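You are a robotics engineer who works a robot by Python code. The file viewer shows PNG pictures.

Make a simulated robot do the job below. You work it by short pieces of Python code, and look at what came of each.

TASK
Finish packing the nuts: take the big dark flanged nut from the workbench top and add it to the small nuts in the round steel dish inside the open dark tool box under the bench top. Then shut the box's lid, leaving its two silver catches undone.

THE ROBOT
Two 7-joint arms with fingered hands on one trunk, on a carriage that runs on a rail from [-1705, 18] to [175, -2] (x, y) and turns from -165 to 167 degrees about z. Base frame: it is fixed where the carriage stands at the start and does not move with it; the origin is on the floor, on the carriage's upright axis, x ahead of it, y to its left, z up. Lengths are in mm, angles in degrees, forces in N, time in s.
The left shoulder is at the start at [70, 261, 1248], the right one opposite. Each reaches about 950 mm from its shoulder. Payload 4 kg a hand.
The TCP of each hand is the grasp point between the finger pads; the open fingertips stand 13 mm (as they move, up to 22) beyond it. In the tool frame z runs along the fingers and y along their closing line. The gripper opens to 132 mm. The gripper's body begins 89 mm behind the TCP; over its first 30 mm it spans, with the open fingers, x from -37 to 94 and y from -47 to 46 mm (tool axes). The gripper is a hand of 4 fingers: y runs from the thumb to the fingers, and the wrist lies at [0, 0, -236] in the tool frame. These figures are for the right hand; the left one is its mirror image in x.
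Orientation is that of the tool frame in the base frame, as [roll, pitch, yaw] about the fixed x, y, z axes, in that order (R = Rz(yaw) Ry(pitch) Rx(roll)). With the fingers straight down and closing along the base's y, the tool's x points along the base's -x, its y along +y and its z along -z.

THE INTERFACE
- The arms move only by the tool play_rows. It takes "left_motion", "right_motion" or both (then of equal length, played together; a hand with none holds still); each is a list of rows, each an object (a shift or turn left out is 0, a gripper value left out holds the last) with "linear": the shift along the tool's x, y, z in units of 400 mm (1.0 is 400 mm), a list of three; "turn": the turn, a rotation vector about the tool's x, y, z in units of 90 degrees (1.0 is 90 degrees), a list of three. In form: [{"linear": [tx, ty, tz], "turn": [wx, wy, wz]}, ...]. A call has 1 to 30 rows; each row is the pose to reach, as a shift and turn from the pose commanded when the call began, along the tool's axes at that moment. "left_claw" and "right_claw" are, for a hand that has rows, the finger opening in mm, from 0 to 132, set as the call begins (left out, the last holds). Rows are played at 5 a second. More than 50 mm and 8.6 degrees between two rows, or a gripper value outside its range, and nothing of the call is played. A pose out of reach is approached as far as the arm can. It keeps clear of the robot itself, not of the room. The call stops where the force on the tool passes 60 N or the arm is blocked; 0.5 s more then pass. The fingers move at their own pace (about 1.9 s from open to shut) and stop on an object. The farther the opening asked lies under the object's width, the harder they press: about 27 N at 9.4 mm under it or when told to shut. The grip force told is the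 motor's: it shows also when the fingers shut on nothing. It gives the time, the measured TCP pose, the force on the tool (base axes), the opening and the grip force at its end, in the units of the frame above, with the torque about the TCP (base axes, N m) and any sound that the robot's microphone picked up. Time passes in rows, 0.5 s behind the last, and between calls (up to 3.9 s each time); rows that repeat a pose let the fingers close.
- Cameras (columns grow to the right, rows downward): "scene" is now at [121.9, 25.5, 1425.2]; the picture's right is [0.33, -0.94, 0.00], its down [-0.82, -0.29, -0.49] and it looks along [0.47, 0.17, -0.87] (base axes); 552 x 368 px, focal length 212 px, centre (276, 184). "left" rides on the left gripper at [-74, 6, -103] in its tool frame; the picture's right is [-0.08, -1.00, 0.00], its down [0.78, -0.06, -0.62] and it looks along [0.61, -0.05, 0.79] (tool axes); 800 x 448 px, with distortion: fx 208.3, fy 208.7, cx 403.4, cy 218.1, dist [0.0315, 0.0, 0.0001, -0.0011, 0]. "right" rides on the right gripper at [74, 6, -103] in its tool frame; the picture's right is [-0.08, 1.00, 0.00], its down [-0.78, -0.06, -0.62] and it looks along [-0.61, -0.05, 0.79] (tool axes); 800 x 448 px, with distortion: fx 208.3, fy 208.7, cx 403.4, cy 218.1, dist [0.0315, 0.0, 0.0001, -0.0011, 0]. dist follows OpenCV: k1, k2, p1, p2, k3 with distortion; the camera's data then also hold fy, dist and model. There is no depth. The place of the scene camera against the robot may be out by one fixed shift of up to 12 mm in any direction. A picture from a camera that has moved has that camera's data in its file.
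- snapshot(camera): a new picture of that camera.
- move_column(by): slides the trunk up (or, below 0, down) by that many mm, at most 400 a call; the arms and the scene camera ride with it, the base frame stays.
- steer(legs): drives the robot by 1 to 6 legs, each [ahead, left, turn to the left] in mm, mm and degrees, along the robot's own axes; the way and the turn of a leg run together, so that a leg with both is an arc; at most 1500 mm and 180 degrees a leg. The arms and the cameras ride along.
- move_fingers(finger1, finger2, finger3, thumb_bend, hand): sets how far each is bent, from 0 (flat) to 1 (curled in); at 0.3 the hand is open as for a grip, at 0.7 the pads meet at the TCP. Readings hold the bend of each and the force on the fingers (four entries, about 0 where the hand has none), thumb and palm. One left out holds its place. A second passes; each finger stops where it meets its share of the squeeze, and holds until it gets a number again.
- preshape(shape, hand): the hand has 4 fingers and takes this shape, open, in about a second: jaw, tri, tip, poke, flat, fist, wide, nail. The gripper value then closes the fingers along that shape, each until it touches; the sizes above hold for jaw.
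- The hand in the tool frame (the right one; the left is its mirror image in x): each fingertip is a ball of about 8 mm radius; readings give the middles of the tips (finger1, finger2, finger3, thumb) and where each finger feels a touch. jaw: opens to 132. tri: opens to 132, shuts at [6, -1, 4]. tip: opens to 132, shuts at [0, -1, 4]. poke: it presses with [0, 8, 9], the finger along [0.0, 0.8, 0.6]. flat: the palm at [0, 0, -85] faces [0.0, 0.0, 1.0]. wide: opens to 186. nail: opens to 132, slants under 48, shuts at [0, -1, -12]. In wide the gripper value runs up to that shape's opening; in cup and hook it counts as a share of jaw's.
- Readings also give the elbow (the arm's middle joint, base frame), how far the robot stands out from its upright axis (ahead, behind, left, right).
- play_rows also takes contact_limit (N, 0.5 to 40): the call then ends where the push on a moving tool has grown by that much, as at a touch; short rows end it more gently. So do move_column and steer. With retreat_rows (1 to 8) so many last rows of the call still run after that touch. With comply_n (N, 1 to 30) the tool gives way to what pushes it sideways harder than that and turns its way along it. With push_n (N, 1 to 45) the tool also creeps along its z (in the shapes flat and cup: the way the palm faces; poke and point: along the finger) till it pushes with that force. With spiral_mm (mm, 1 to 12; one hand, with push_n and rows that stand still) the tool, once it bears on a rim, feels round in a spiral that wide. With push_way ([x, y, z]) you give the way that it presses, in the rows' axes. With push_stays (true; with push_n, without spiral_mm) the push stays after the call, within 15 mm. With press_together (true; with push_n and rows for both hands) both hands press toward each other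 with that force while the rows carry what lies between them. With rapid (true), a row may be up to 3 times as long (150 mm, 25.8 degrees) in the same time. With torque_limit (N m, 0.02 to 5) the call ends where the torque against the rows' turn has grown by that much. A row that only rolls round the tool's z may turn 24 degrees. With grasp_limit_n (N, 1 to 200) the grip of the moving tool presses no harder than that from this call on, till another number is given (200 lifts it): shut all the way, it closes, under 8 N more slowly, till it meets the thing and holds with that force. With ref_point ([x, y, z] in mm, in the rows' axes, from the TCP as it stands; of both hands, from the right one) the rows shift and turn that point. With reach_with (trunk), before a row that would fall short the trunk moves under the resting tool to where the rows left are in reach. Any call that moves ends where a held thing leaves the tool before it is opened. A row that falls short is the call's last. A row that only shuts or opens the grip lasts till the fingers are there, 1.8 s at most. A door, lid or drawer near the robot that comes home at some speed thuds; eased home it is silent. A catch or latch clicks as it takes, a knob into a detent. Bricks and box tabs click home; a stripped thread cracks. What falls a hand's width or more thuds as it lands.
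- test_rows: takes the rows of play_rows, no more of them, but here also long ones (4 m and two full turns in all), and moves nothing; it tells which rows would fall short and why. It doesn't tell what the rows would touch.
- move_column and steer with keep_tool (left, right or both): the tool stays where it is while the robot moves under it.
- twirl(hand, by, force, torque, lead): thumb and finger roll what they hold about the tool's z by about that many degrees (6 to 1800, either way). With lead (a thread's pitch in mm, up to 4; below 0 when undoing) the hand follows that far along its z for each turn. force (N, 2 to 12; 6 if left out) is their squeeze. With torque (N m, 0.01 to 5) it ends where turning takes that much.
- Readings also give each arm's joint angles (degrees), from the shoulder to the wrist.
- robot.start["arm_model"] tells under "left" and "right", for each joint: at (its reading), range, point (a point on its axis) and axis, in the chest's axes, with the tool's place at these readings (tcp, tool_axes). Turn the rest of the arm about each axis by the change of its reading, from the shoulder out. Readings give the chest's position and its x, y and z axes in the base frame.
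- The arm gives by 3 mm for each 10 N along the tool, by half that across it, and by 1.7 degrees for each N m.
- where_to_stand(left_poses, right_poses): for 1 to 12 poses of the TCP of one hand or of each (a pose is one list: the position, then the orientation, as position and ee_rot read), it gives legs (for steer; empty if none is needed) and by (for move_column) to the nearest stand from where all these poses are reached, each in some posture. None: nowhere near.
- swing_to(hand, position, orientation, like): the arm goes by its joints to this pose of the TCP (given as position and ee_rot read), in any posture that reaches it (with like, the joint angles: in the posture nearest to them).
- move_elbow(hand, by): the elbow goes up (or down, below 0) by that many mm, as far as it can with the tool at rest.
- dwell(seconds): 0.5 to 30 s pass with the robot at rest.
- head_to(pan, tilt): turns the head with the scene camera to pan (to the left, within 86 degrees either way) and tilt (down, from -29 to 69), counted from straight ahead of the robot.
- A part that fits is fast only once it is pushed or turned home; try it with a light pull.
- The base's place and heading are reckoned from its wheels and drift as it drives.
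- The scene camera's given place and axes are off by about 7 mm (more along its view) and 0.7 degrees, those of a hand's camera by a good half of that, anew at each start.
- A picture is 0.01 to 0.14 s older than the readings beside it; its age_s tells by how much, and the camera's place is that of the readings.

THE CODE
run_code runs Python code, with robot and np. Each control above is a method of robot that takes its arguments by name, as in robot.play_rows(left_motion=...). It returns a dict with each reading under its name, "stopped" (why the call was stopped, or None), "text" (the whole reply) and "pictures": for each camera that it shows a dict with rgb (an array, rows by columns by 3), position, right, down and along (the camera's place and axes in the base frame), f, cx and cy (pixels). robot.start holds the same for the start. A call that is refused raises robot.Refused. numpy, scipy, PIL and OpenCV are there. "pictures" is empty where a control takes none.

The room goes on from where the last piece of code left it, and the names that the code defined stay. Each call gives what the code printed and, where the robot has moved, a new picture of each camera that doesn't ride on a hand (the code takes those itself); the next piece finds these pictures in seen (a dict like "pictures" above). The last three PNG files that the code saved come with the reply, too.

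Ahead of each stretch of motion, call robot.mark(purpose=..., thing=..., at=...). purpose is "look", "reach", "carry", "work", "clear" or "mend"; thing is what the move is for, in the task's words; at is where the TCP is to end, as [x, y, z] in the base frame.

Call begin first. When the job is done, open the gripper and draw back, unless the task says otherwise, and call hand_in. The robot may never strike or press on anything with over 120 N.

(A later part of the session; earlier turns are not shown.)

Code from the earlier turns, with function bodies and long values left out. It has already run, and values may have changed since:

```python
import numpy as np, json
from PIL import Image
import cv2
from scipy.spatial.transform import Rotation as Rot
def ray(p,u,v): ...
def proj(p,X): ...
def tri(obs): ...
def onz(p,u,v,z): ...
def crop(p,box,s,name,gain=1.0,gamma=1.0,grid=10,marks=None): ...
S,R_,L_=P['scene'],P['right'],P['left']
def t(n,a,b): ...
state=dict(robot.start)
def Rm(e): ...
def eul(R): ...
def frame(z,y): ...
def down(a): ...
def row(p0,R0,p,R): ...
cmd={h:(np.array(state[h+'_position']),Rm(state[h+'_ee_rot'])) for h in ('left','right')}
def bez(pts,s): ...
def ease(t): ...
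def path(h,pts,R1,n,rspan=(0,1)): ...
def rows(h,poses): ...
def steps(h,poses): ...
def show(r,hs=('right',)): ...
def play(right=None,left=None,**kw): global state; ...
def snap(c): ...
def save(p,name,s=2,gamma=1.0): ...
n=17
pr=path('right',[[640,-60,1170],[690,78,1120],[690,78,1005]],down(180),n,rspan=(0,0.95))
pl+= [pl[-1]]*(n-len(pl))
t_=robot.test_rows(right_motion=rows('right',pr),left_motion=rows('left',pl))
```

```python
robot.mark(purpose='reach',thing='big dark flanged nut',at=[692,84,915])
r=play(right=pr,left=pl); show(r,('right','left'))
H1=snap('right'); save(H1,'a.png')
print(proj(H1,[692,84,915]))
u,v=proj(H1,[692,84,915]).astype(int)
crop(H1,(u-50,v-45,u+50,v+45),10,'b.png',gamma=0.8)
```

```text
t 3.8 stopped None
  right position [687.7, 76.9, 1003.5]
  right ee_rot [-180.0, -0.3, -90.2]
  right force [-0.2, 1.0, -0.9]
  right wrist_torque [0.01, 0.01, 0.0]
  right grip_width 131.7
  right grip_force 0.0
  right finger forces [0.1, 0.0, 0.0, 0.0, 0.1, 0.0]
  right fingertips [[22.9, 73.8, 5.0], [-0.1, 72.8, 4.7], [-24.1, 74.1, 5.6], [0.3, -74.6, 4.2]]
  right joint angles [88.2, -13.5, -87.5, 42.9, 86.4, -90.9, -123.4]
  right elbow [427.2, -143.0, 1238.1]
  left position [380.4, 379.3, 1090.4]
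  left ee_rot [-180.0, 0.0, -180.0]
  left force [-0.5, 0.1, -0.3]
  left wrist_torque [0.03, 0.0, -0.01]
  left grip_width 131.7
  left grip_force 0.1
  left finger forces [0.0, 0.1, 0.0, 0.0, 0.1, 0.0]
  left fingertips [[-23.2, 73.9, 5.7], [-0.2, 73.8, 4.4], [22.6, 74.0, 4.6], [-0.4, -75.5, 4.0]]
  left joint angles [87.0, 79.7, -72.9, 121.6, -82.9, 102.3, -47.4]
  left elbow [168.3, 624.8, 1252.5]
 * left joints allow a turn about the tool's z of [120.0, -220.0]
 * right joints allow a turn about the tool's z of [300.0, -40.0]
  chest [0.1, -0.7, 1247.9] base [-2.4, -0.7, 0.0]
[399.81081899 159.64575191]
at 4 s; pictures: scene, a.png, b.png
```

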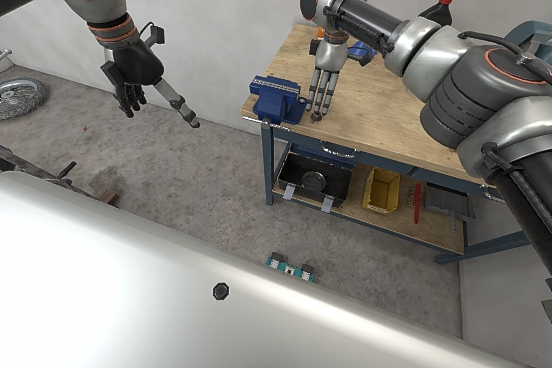

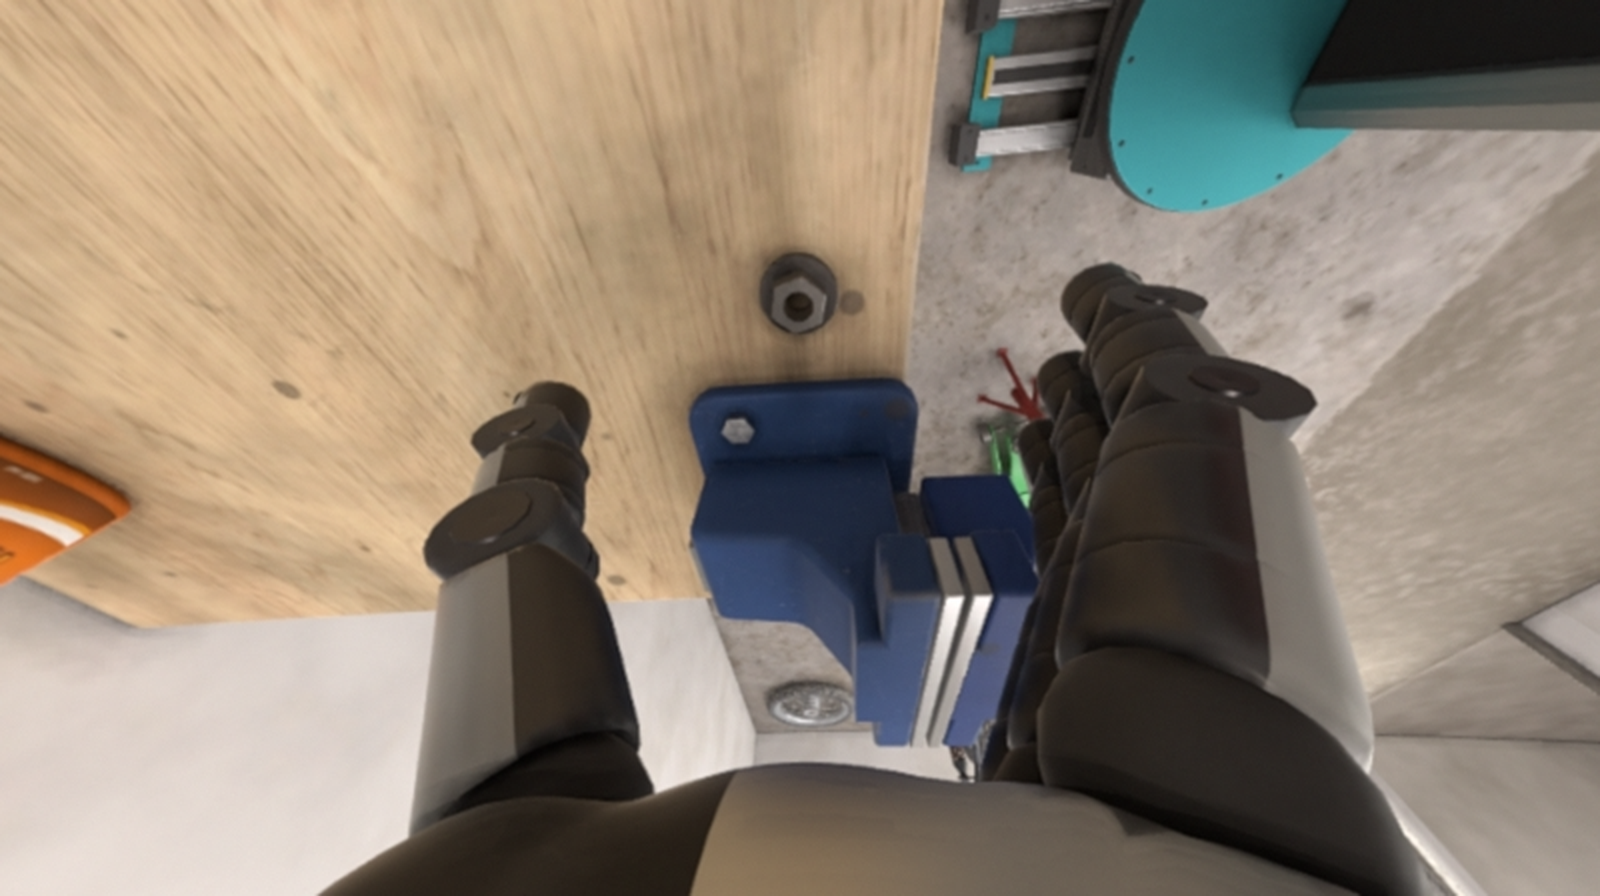

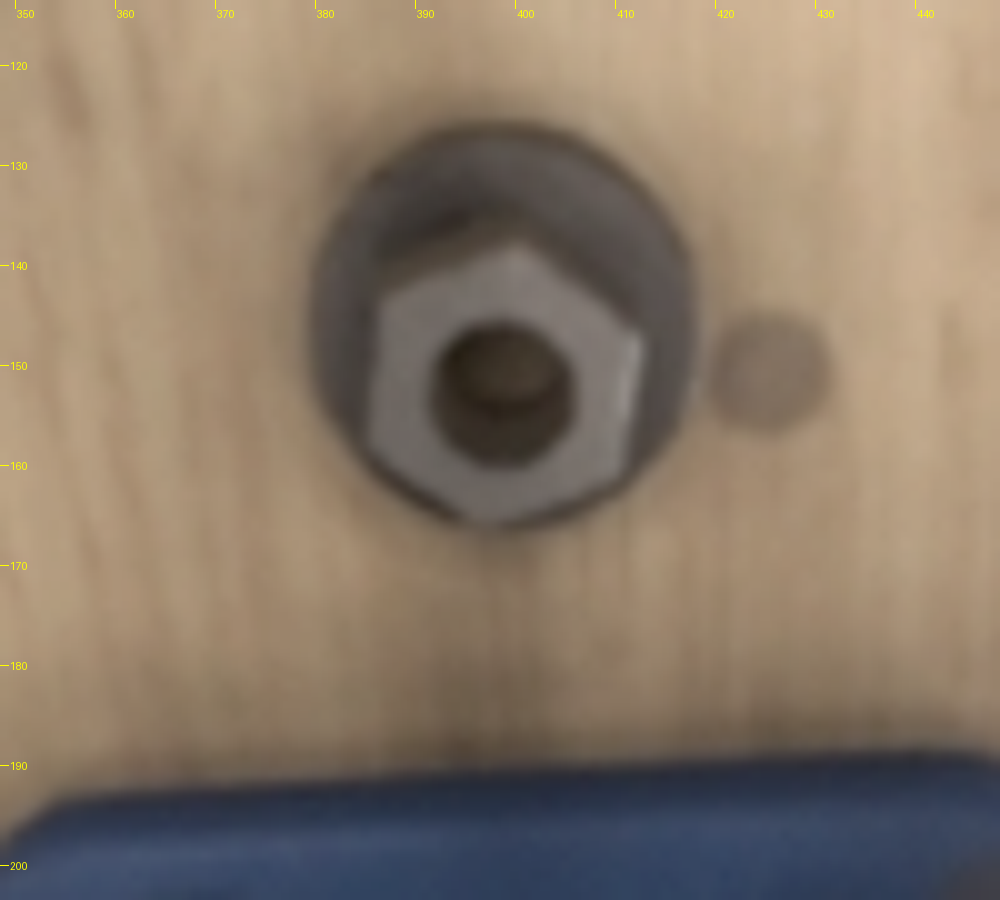

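```python
H1=snap('right')
print(H1['position'],H1['along'])
crop(H1,(370,115,440,175),16,'b.png',gamma=0.8,grid=5)
print('hole',tri([(H1,398.8,152.8),(S,316.8,112.9)]))
print('flange',tri([(H1,398.7,146),(S,316,116.4)]))
print('spot',tri([(H1,425.5,150.8),(S,312.2,121.8)]))
print('bolt',tri([(H1,368.5,215),(S,301.7,100.2)]))
print('jaw',tri([(H1,487,299),(R_,667,197)]), tri([(H1,485,299),(L_,526,23)]))
for z in (915,920,925):
    C=np.array([onz(H1,u,v,z) for u,v in [(400,137.6),(412.5,146.8),(410.5,161),(397,166),(385.3,158),(386.5,143.5)]])
    print(z,C.mean(0),[round(np.linalg.norm(C[i]-C[i+3]),1) for i in range(3)],[round(np.degrees(np.arctan2(*(C[i]-C[i+3])[1::-1]))%60,1) for i in range(3)])
for z in (900,905,910):
    a,b,c,d=[onz(H1,u,v,z) for u,v in [(379.3,146),(418,146),(399,125.5),(398,166.5)]]
    print(z,(a+b)/2,(c+d)/2,np.linalg.norm(a-b),np.linalg.norm(c-d))
```

```text
[ 682.     6.6 1106.2] [ 0.0511  0.6107 -0.7902]
hole (array([692.9,  79.1, 923.6]), [4.7, 4.7])
flange (array([693.2,  78.8, 908.1]), [5.2, 5.2])
spot (array([667.5,  85.7, 905.4]), [4.4, 4.4])
bolt (array([733.6, 144.8, 924.6]), [4.5, 4.5])
jaw (array([ 633.9,  149.7, 1024.1]), [1.6, 1.6]) (array([ 640.2,  142.8, 1026.7]), [2.9, 2.9])
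915 [692.41666667  77.05       915.        ] [np.float64(26.8), np.float64(27.5), np.float64(27.6)] [np.float64(18.4), np.float64(17.8), np.float64(18.7)]
920 [692.15        75.21666667 920.        ] [np.float64(26.2), np.float64(26.9), np.float64(26.9)] [np.float64(18.3), np.float64(18.0), np.float64(18.8)]
925 [691.86666667  73.36666667 925.        ] [np.float64(25.5), np.float64(26.2), np.float64(26.1)] [np.float64(18.5), np.float64(17.8), np.float64(18.7)]
900 [692.6  76.2 900. ] [692.95  77.4  900.  ] 38.118237105091836 40.10049875001556
905 [692.35  74.5  905.  ] [692.65  75.65 905.  ] 37.22109616870521 39.18290443548053
910 [692.1   72.85 910.  ] [692.35  73.95 910.  ] 36.315974446516 38.19031290785663
at 4 s; pictures: b.png
```

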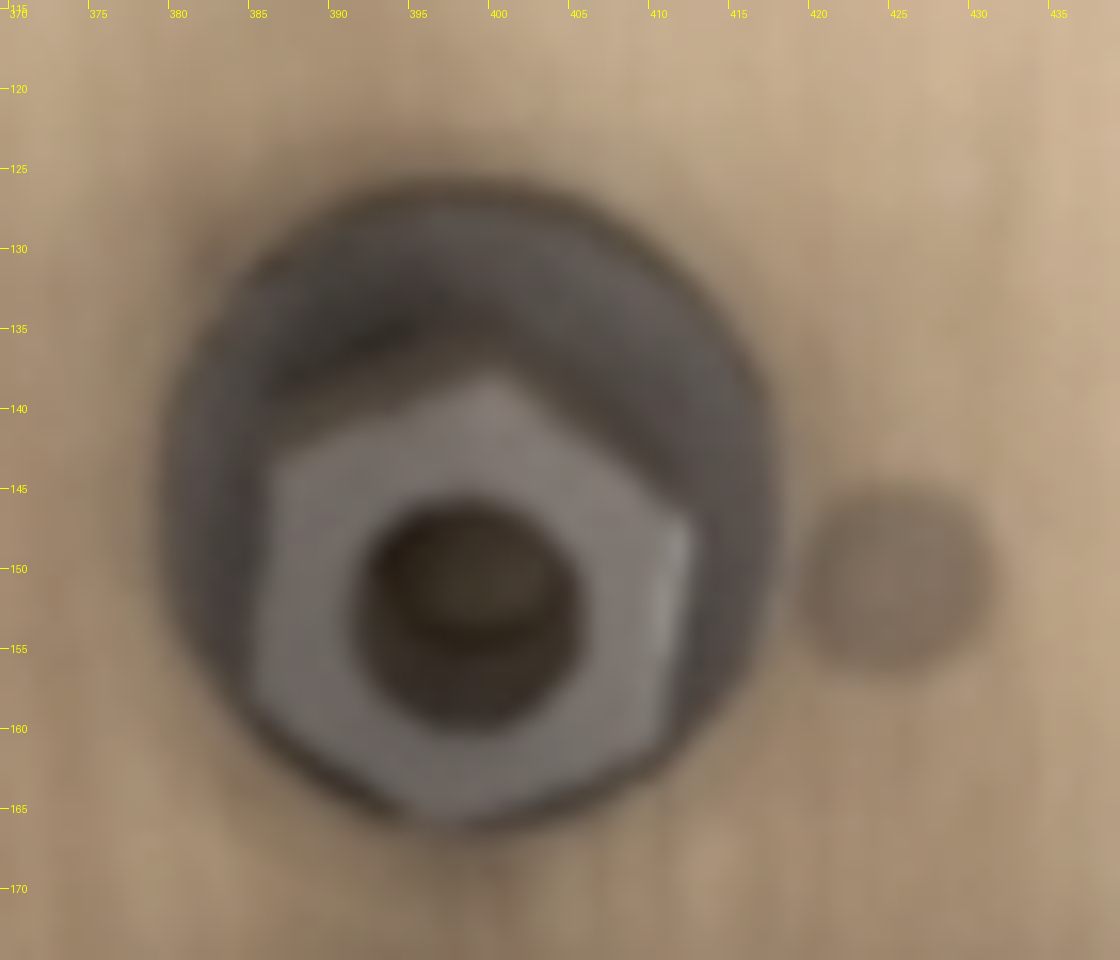

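```python
r=robot.preshape(shape='tip',hand='right'); show(r)
pr=path('right',[[692,75.5,955]],down(168.3),7)
r=play(right=pr,right_claw=42); show(r)
H2=snap('right'); save(H2,'a.png')
def tips(r,h='right'):
    p,R=np.array(r[h+'_position']),Rm(r[h+'_ee_rot'])
    return [p+R@np.array(t) for t in r[h+'_fingertips']]
rr=robot.snapshot(camera='right'); H2=rr['pictures']['right']; show(rr)
T=tips(rr); print(np.round(T,1))
crop(H2,(320,140,480,270),8,'b.png',gamma=0.7,marks=T)
```

```text
t 4.7 stopped None
  right position [687.6, 77.0, 1003.8]
  right ee_rot [-180.0, -0.3, -90.3]
  right force [0.4, -0.1, 0.3]
  right wrist_torque [0.02, 0.02, -0.02]
  right grip_width 131.8
  right grip_force 0.0
  right finger forces [0.0, 0.0, 0.0, 0.1, 0.0, 0.1]
  right fingertips [[23.1, 100.3, -10.1], [-0.1, 72.8, 4.7], [-23.4, 100.8, -10.4], [-0.3, -76.4, 4.6]]
  right joint angles [88.2, -13.5, -87.5, 43.0, 86.4, -90.9, -123.3]
  right elbow [424.7, -145.1, 1237.7]
  chest [0.1, -0.6, 1247.9] base [-2.4, -0.7, 0.0]
t 6.6 stopped None
  right position [692.2, 74.6, 953.7]
  right ee_rot [-179.7, 0.1, -101.5]
  right force [-0.3, 0.6, 0.0]
  right wrist_torque [0.02, -0.03, 0.03]
  right grip_width 46.2
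  right grip_force 0.1
  right finger forces [0.1, 0.0, 0.0, 0.0, 0.0, 0.0]
  right fingertips [[23.0, 98.4, -8.3], [-0.6, 27.7, 5.1], [-23.2, 103.5, -11.5], [-0.2, -36.0, 4.0]]
  right joint angles [83.6, -14.5, -88.5, 39.8, 83.5, -87.2, -114.0]
  right elbow [422.3, -138.2, 1210.6]
 * right joints allow a turn about the tool's z of [290.0, -50.0]
  chest [0.1, -0.8, 1247.9] base [-2.4, -0.7, 0.0]
Traceback (most recent call last):
  File "code9", line 9, in <module>
    rr=robot.snapshot(camera='right'); H2=rr['pictures']['right']; show(rr)
                                                                   ~~~~^^^^
  File "code6", line 32, in show
    print('t',r['t'],'stopped',r['stopped'])
              ~^^^^^
KeyError: 't'
at 7 s; pictures: scene, a.png
```

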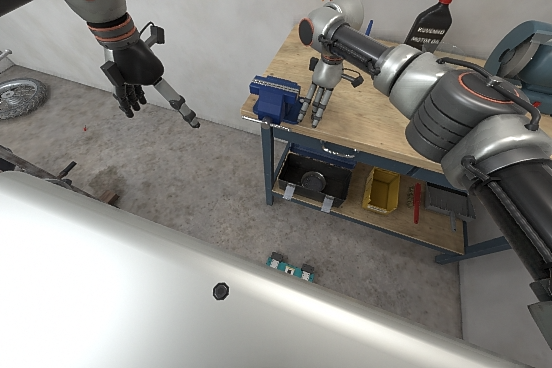

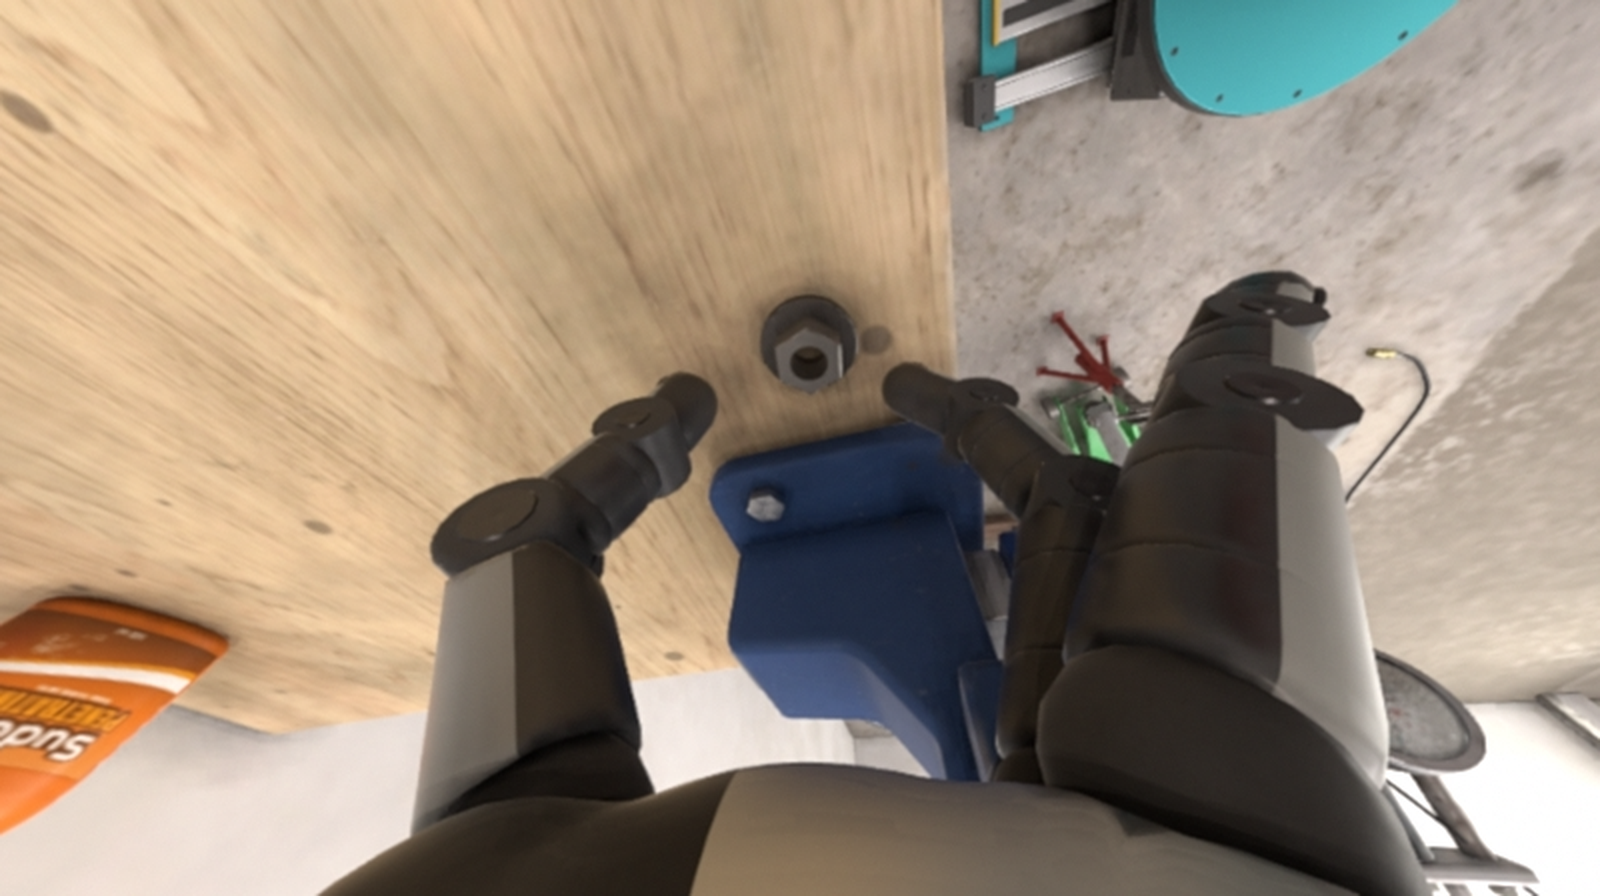

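```python
T=tips(state); print(np.round(T,1)); print(H2['position'])
crop(H2,(320,135,480,225),9,'b.png',gamma=0.7,marks=T)
crop(H2,(372,140,452,205),16,'c.png',gamma=0.7,grid=5)
```

```text
[[591.1  71.7 961.4]
 [665.2  80.7 948.5]
 [595.3 118.  964.7]
 [727.5  67.6 949.9]]
[ 670.5    5.4 1056.2]
at 7 s; pictures: b.png, c.png
```

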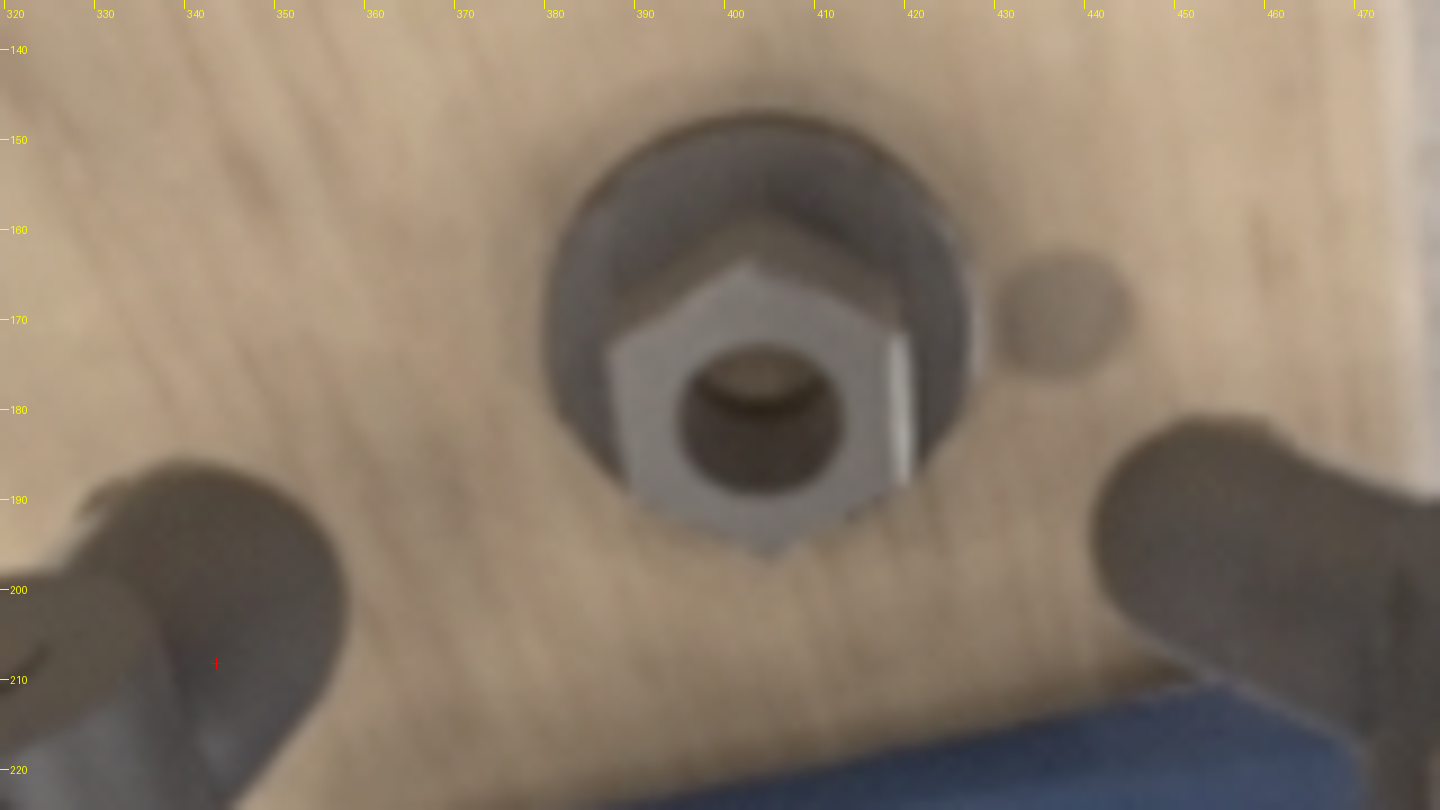

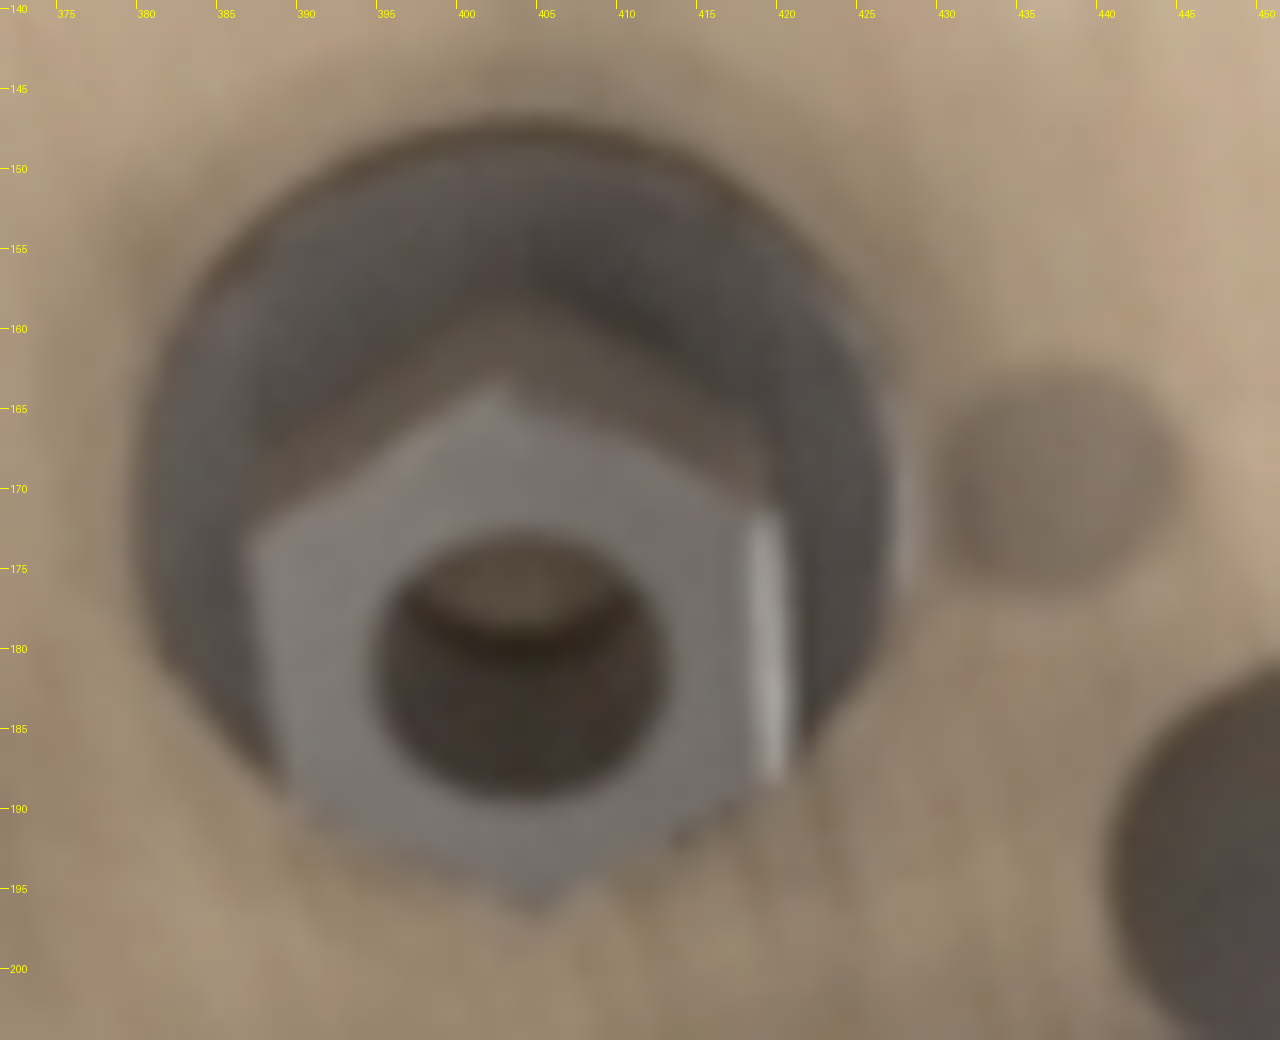

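```python
print([proj(H2,t).round(1) for t in T])
print('hole',tri([(H1,398.8,152.9),(H2,404,181)]))
print('spot',tri([(H1,425.5,150.8),(H2,437.5,169.5)]))
print('flange',tri([(H1,398.7,146),(H2,404,170.5)]))
crop(H1,(350,200,390,230),16,'a.png',grid=5); crop(H2,(360,238,400,268),16,'b.png',grid=5)
p,R=np.array(state['right_position']),Rm(state['right_ee_rot'])
for nm,(u,v),t in (('thumb',(343.5,200.5),T[3]),('finger',(454,195),T[1])):
    o,d=ray(H2,u,v); X=o+d*((t-o)@d); print(nm,'seen at (tool)',(R.T@(X-p)).round(1),'read',(R.T@(t-p)).round(1))
# scale based depth: flange width
for Hh,(ua,ub,v) in ((H1,(379.3,418,146)),(H2,(379.7,428.5,170.5))):
    o,d1=ray(Hh,ua,v);o,d2=ray(Hh,ub,v); print(o,np.arccos(d1@d2),(d1+d2)/2)
```

```text
[array([606.1, 163.7]), array([445.9, 200.9]), array([578.4, 239.4]), array([343.6, 208.2])]
hole (array([692.1,  79. , 911.7]), [0.5, 0.5])
spot (array([665.1,  85.8, 893.5]), [0.7, 0.7])
flange (array([692.3,  79.1, 892.7]), [0.7, 0.7])
thumb seen at (tool) [  3.8 -35.6   6.6] read [ -0.2 -36.    4. ]
finger seen at (tool) [ 2.7 32.6  6. ] read [-0.6 27.7  5.1]
[ 682.     6.6 1106.2] 0.17443666580468498 [ 0.04832114  0.31817898 -0.94278281]
[ 670.5    5.4 1056.2] 0.22701771483810979 [ 0.11645495  0.40762713 -0.89858185]
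at 7 s; pictures: a.png, b.png
```

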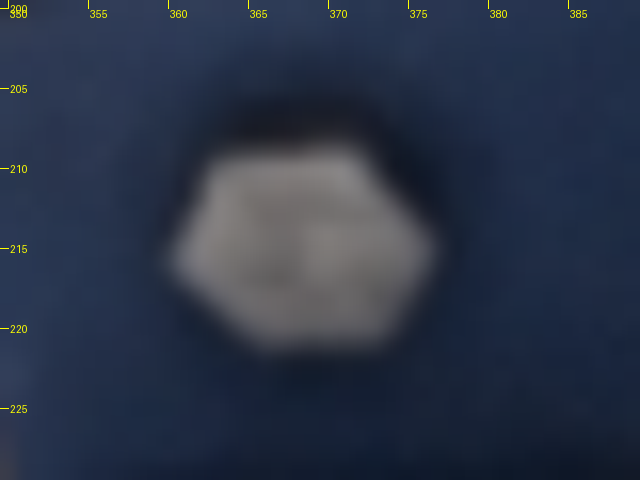

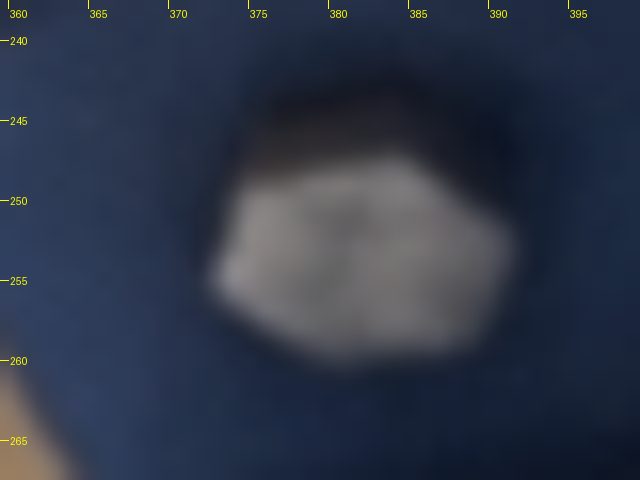

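```python
rr=robot.snapshot(camera='right'); H2=rr['pictures']['right']; print(rr.keys(), rr['text'])
crop(H2,(320,135,480,225),9,'b.png',gamma=0.7)
def ortho(p,z,xr,yr,res=0.5):
    xs=np.arange(*xr,res); ys=np.arange(*yr,res)
    X,Y=np.meshgrid(xs,ys); Q=np.stack([X,Y,np.full_like(X,z)],-1).reshape(-1,3)
    uv=proj(p,Q).astype(np.float32)
    g=cv2.cvtColor(p['rgb'],cv2.COLOR_RGB2GRAY).astype(np.float32)
    return cv2.remap(g,uv[0].reshape(X.shape),uv[1].reshape(X.shape),cv2.INTER_CUBIC)
def hp(a): return cv2.GaussianBlur(a,(0,0),1.5)-cv2.GaussianBlur(a,(0,0),10)
for z in range(885,916,3):
    a=hp(ortho(H1,z,(645,900),(-40,50)));b=hp(ortho(H2,z,(645,900),(-40,50)))
    m=cv2.matchTemplate(a,b[10:-10,10:-10],cv2.TM_CCOEFF_NORMED); print(z,round(m[10,10],3),round(m.max(),3),np.unravel_index(m.argmax(),m.shape))
```

```text
dict_keys(['stopped', 'text', 'taken', 'pictures']) taken
885 0.056 0.086 (np.int64(3), np.int64(4))
888 0.06 0.089 (np.int64(2), np.int64(6))
891 0.068 0.091 (np.int64(2), np.int64(7))
894 0.076 0.092 (np.int64(2), np.int64(9))
897 0.081 0.092 (np.int64(2), np.int64(10))
900 0.074 0.09 (np.int64(2), np.int64(12))
903 0.055 0.087 (np.int64(1), np.int64(13))
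906 0.031 0.082 (np.int64(1), np.int64(15))
909 0.01 0.089 (np.int64(20), np.int64(16))
912 -0.0 0.098 (np.int64(20), np.int64(18))
915 0.013 0.086 (np.int64(20), np.int64(20))
at 7 s; pictures: b.png
```

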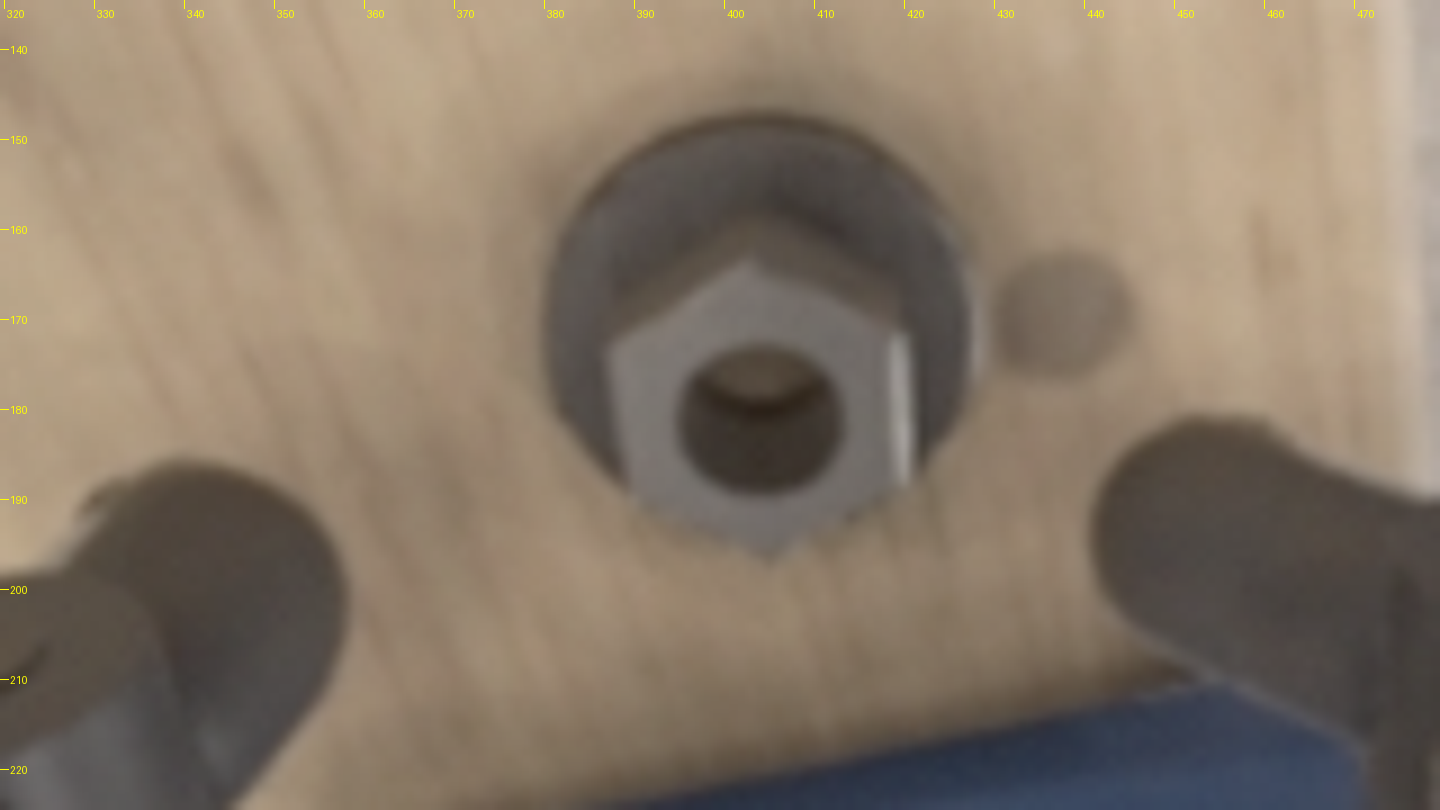

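```python
Rn=down(168.3)
ps=[(np.array(p,float),Rn) for p in [[691.5,78,950],[691,81,943],[690.8,82,936],[690.8,82,930],[690.8,82,925],[690.8,82,921]]+[[690.8,82,z] for z in np.arange(918,899,-2.5)]]
r=play(right=ps,contact_limit=2); show(r); print(r['text'])
H3=snap('right'); save(H3,'a.png'); crop(H3,(320,150,480,250),9,'b.png',gamma=0.7)
```

```text
t 9.4 stopped stopped in row 10 (right hand): the force on the tool changed by as much as was asked; the commanded pose now lies on the row's line, as far along as the tool got
  right position [689.7, 81.7, 914.8]
  right ee_rot [-179.7, 0.1, -101.4]
  right force [1.3, 0.2, 1.0]
  right wrist_torque [0.0, 0.01, 0.01]
  right grip_width 41.5
  right grip_force 0.0
  right finger forces [0.1, 0.8, 0.1, 0.1, 0.0, 0.1]
  right fingertips [[23.0, 101.6, -12.0], [-0.6, 27.7, 5.1], [-23.1, 98.6, -9.8], [0.0, -30.6, 4.0]]
  right joint angles [80.2, -18.8, -89.4, 31.5, 81.8, -83.9, -117.8]
  right elbow [409.7, -112.8, 1189.5]
 * right_touch [None, [-0.6, 28.0, 14.0], None, None]
 * right joints allow a turn about the tool's z of [290.0, -50.0]
 * stopped in row 10 (right hand) the force on the tool changed by as much as was asked; the commanded pose now lies on the row's line, as far along as the tool got
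  chest [0.0, -0.6, 1247.8] base [-2.4, -0.7, 0.0]
t: 9.4
left_position: [380.2, 379.5, 1090.4]
left_ee_rot: [-180.0, 0.0, -180.0]
left_force: [0.9, -1.0, -0.2]
left_wrist_torque: [0.01, 0.01, 0.02]
left_grip_width: 131.7
left_grip_force: 0.0
left_shape: jaw
left_bend: [0.3, 0.3, 0.3, 0.3]
left_finger forces: [0.0, 0.0, 0.0, 0.0, 0.0, 0.0]
left_fingertips: [[-23.2, 73.9, 5.7], [-0.2, 73.8, 4.4], [22.6, 74.0, 4.6], [-0.4, -75.5, 4.0]]
left_joint angles: [87.0, 79.7, -72.9, 121.6, -82.9, 102.3, -47.4]
left_elbow: [168.3, 624.8, 1252.5]
right_position: [689.7, 81.7, 914.8]
right_ee_rot: [-179.7, 0.1, -101.4]
right_force: [1.3, 0.2, 1.0]
right_wrist_torque: [0.0, 0.01, 0.01]
right_grip_width: 41.5
right_grip_force: 0.0
right_shape: tip
right_bend: [0.01, 0.58, 0.04, 0.57]
right_finger forces: [0.1, 0.8, 0.1, 0.1, 0.0, 0.1]
right_fingertips: [[23.0, 101.6, -12.0], [-0.6, 27.7, 5.1], [-23.1, 98.6, -9.8], [0.0, -30.6, 4.0]]
right_touch: [-, [-0.6, 28.0, 14.0], -, -]
right_joint angles: [80.2, -18.8, -89.4, 31.5, 81.8, -83.9, -117.8]
right_elbow: [409.7, -112.8, 1189.5]
right joints allow a turn about the tool's z of: [290.0, -50.0]
trunk travel left (down, up): [-725.0, 215.0]
robot x, y, heading: [-2.4, -0.7, 0.0]
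stands out: [761.0, 1916.0, 695.0, 334.0]
chest position: [0.0, -0.6, 1247.8]
chest axes: [[1.0, 0.0, 0.0001], [0.0, 1.0, 0.0], [-0.0001, 0.0, 1.0]]
head pan, tilt: [19.5, 60.3]
stopped in row 10 (right hand): the force on the tool changed by as much as was asked; the commanded pose now lies on the row's line, as far along as the tool got
at 9 s; pictures: scene, a.png, b.png
```

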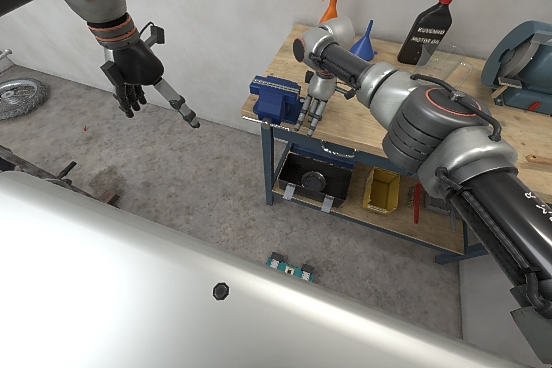

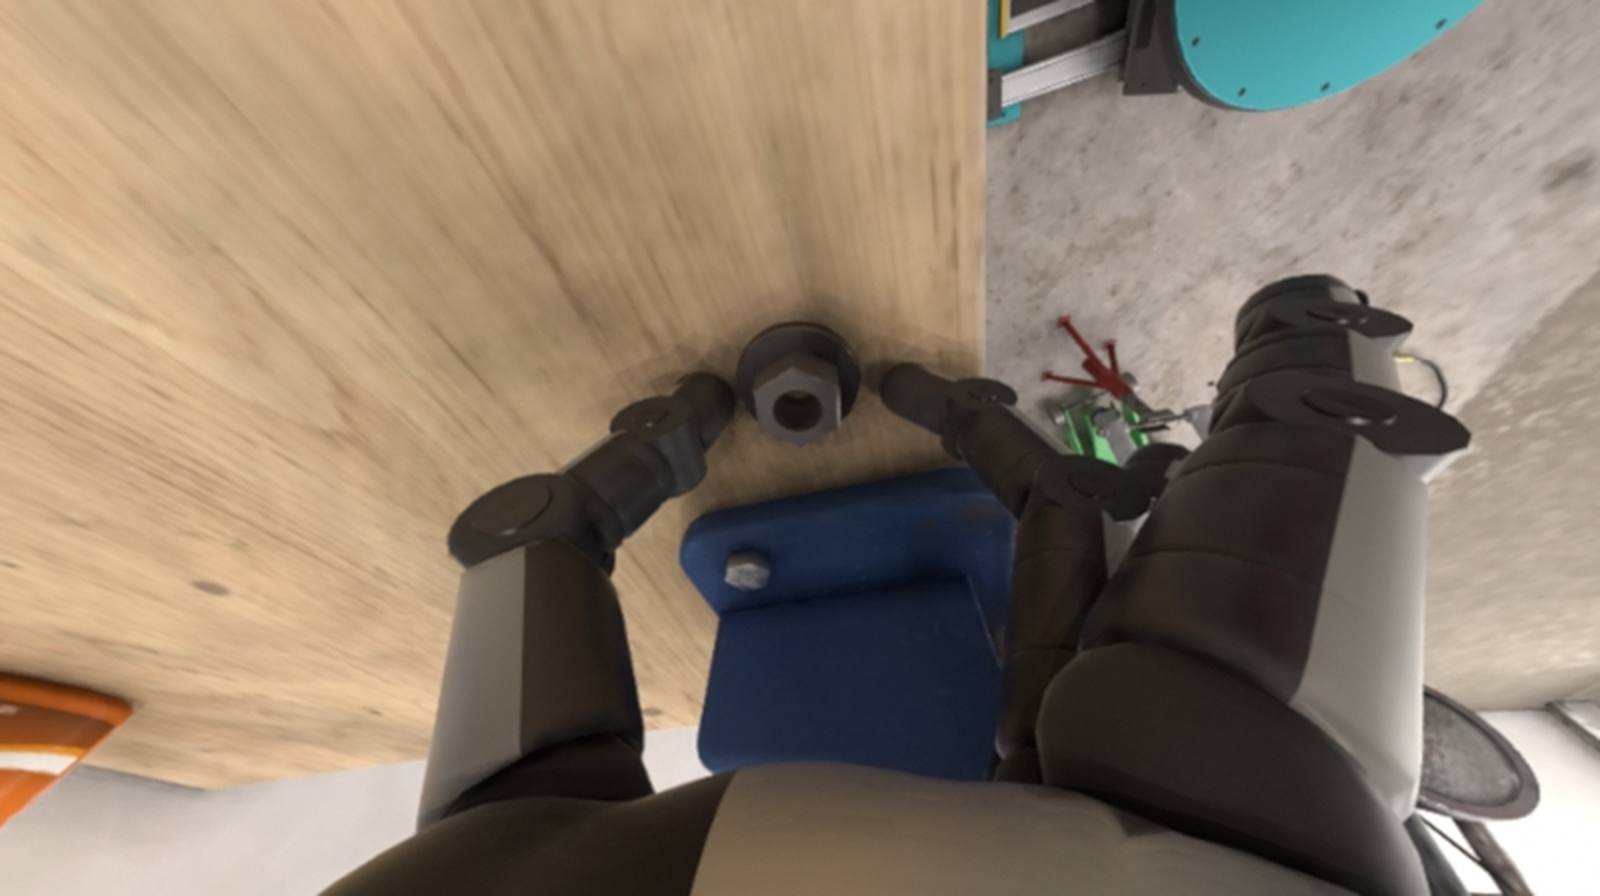

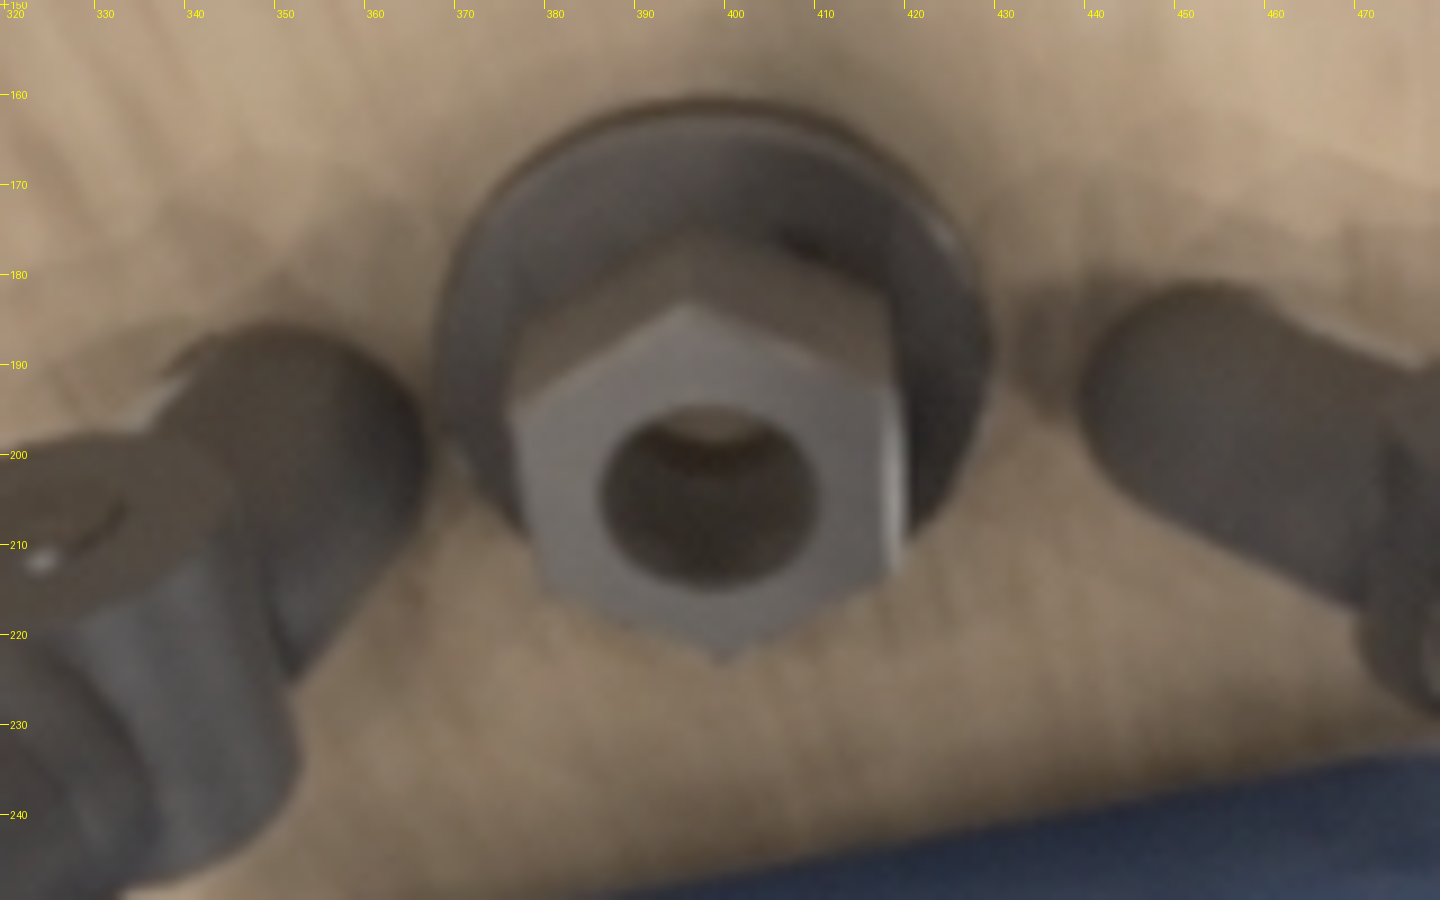

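```python
p0,R0=cmd['right']
g=p0+np.array([2.3,-0.4,4.6])
r=play(right=[(g,R0)])
r=play(right=[(g,R0)]*2,right_claw=0,grasp_limit_n=10); show(r)
H4=snap('right'); crop(H4,(320,150,480,250),9,'b.png',gamma=0.7)
```

```text
t 11.9 stopped None
  right position [692.1, 81.1, 918.1]
  right ee_rot [-179.7, 0.1, -101.4]
  right force [0.7, 0.6, 0.1]
  right wrist_torque [0.02, 0.03, -0.02]
  right grip_width 21.2
  right grip_force 10.2
  right finger forces [0.1, 8.8, 0.1, 0.1, 9.5, 0.0]
  right fingertips [[22.4, 87.1, -0.9], [-0.5, 19.7, 5.8], [-23.8, 89.2, -1.6], [-0.1, -19.9, 2.7]]
  right joint angles [80.6, -19.7, -89.2, 29.4, 82.0, -84.1, -118.9]
  right elbow [405.1, -105.0, 1193.0]
 * left_mean force [0.26, 0.01, -0.02]
 * right_mean force [-0.03, 0.04, -0.16]
 * right_touch [None, [0.4, 19.2, 14.4], None, [0.2, -13.4, 5.2]]
 * right joints allow a turn about the tool's z of [290.0, -50.0]
  chest [0.1, -0.6, 1247.9] base [-2.4, -0.7, 0.0]
at 12 s; pictures: scene, b.png
```

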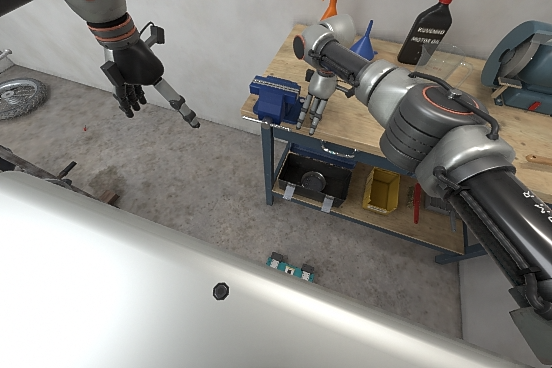

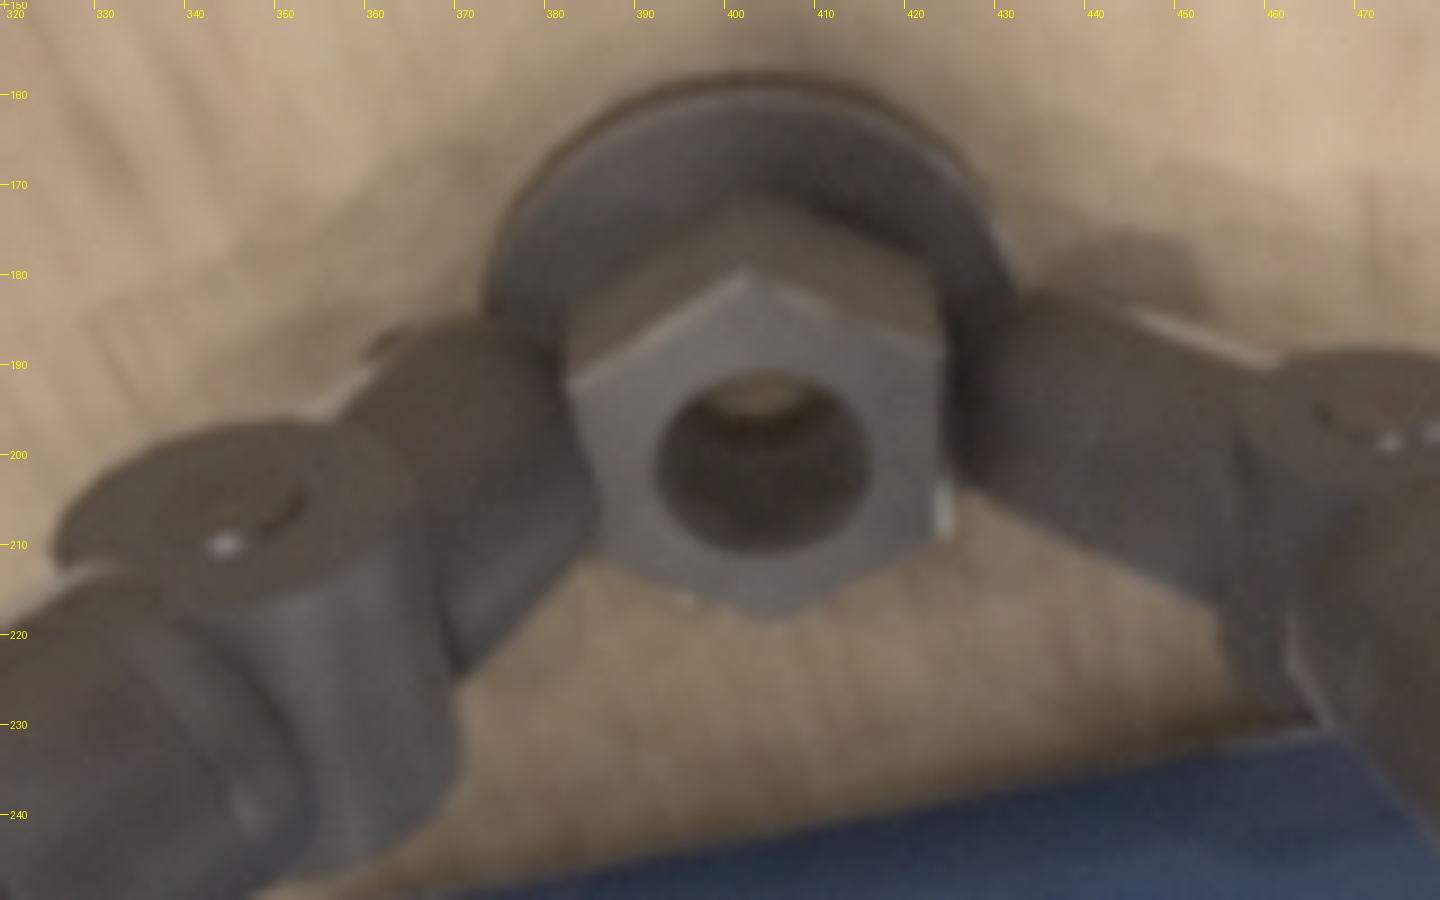

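```python
robot.mark(purpose='carry',thing='big dark flanged nut',at=[815,25,285])
p0,R0=cmd['right']
r=play(right=[(p0+np.array([0,-dy,dz]),R0) for dy,dz in ((0,5),(0,13),(0,21),(1,29),(3,37))]); show(r)
H5=snap('right'); crop(H5,(320,150,480,250),9,'b.png',gamma=0.7)
print('drawer handle',tri([(S,338,153.5),(R_,487,153.5)]))
for z in (740,760,780,800): print(z,onz(S,300,144.5,z),onz(S,380,170.5,z))
print('leg',onz(S,269,204.5,0))
```

```text
t 13.4 stopped None
  right position [694.0, 78.7, 954.5]
  right ee_rot [-179.7, 0.1, -101.4]
  right force [-0.3, 0.1, -0.5]
  right wrist_torque [0.01, 0.01, -0.03]
  right grip_width 20.6
  right grip_force 9.8
  right finger forces [0.0, 8.5, 0.0, 0.0, 8.8, 0.0]
  right fingertips [[23.5, 78.2, 2.9], [0.5, 18.3, 5.2], [-22.6, 87.0, 0.5], [0.5, -18.0, 2.7]]
  right joint angles [83.3, -16.1, -87.0, 36.9, 82.0, -87.7, -115.4]
  right elbow [418.0, -125.9, 1207.5]
 * right_touch [None, [0.3, 10.9, 4.7], None, [0.0, -11.5, 4.0]]
 * right joints allow a turn about the tool's z of [290.0, -50.0]
  chest [0.1, -0.5, 1247.9] base [-2.4, -0.7, 0.0]
drawer handle (array([636.3, -28. , 819.1]), [3.3, 3.3])
740 [701. 125. 740.] [ 680.  -201.6  740. ]
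760 [684.1 122.1 760. ] [ 663.7 -195.   760. ]
780 [667.2 119.2 780. ] [ 647.4 -188.4  780. ]
800 [650.3 116.3 800. ] [ 631.1 -181.7  800. ]
leg [707.4 287.3   0. ]
at 13 s; pictures: scene, b.png
```

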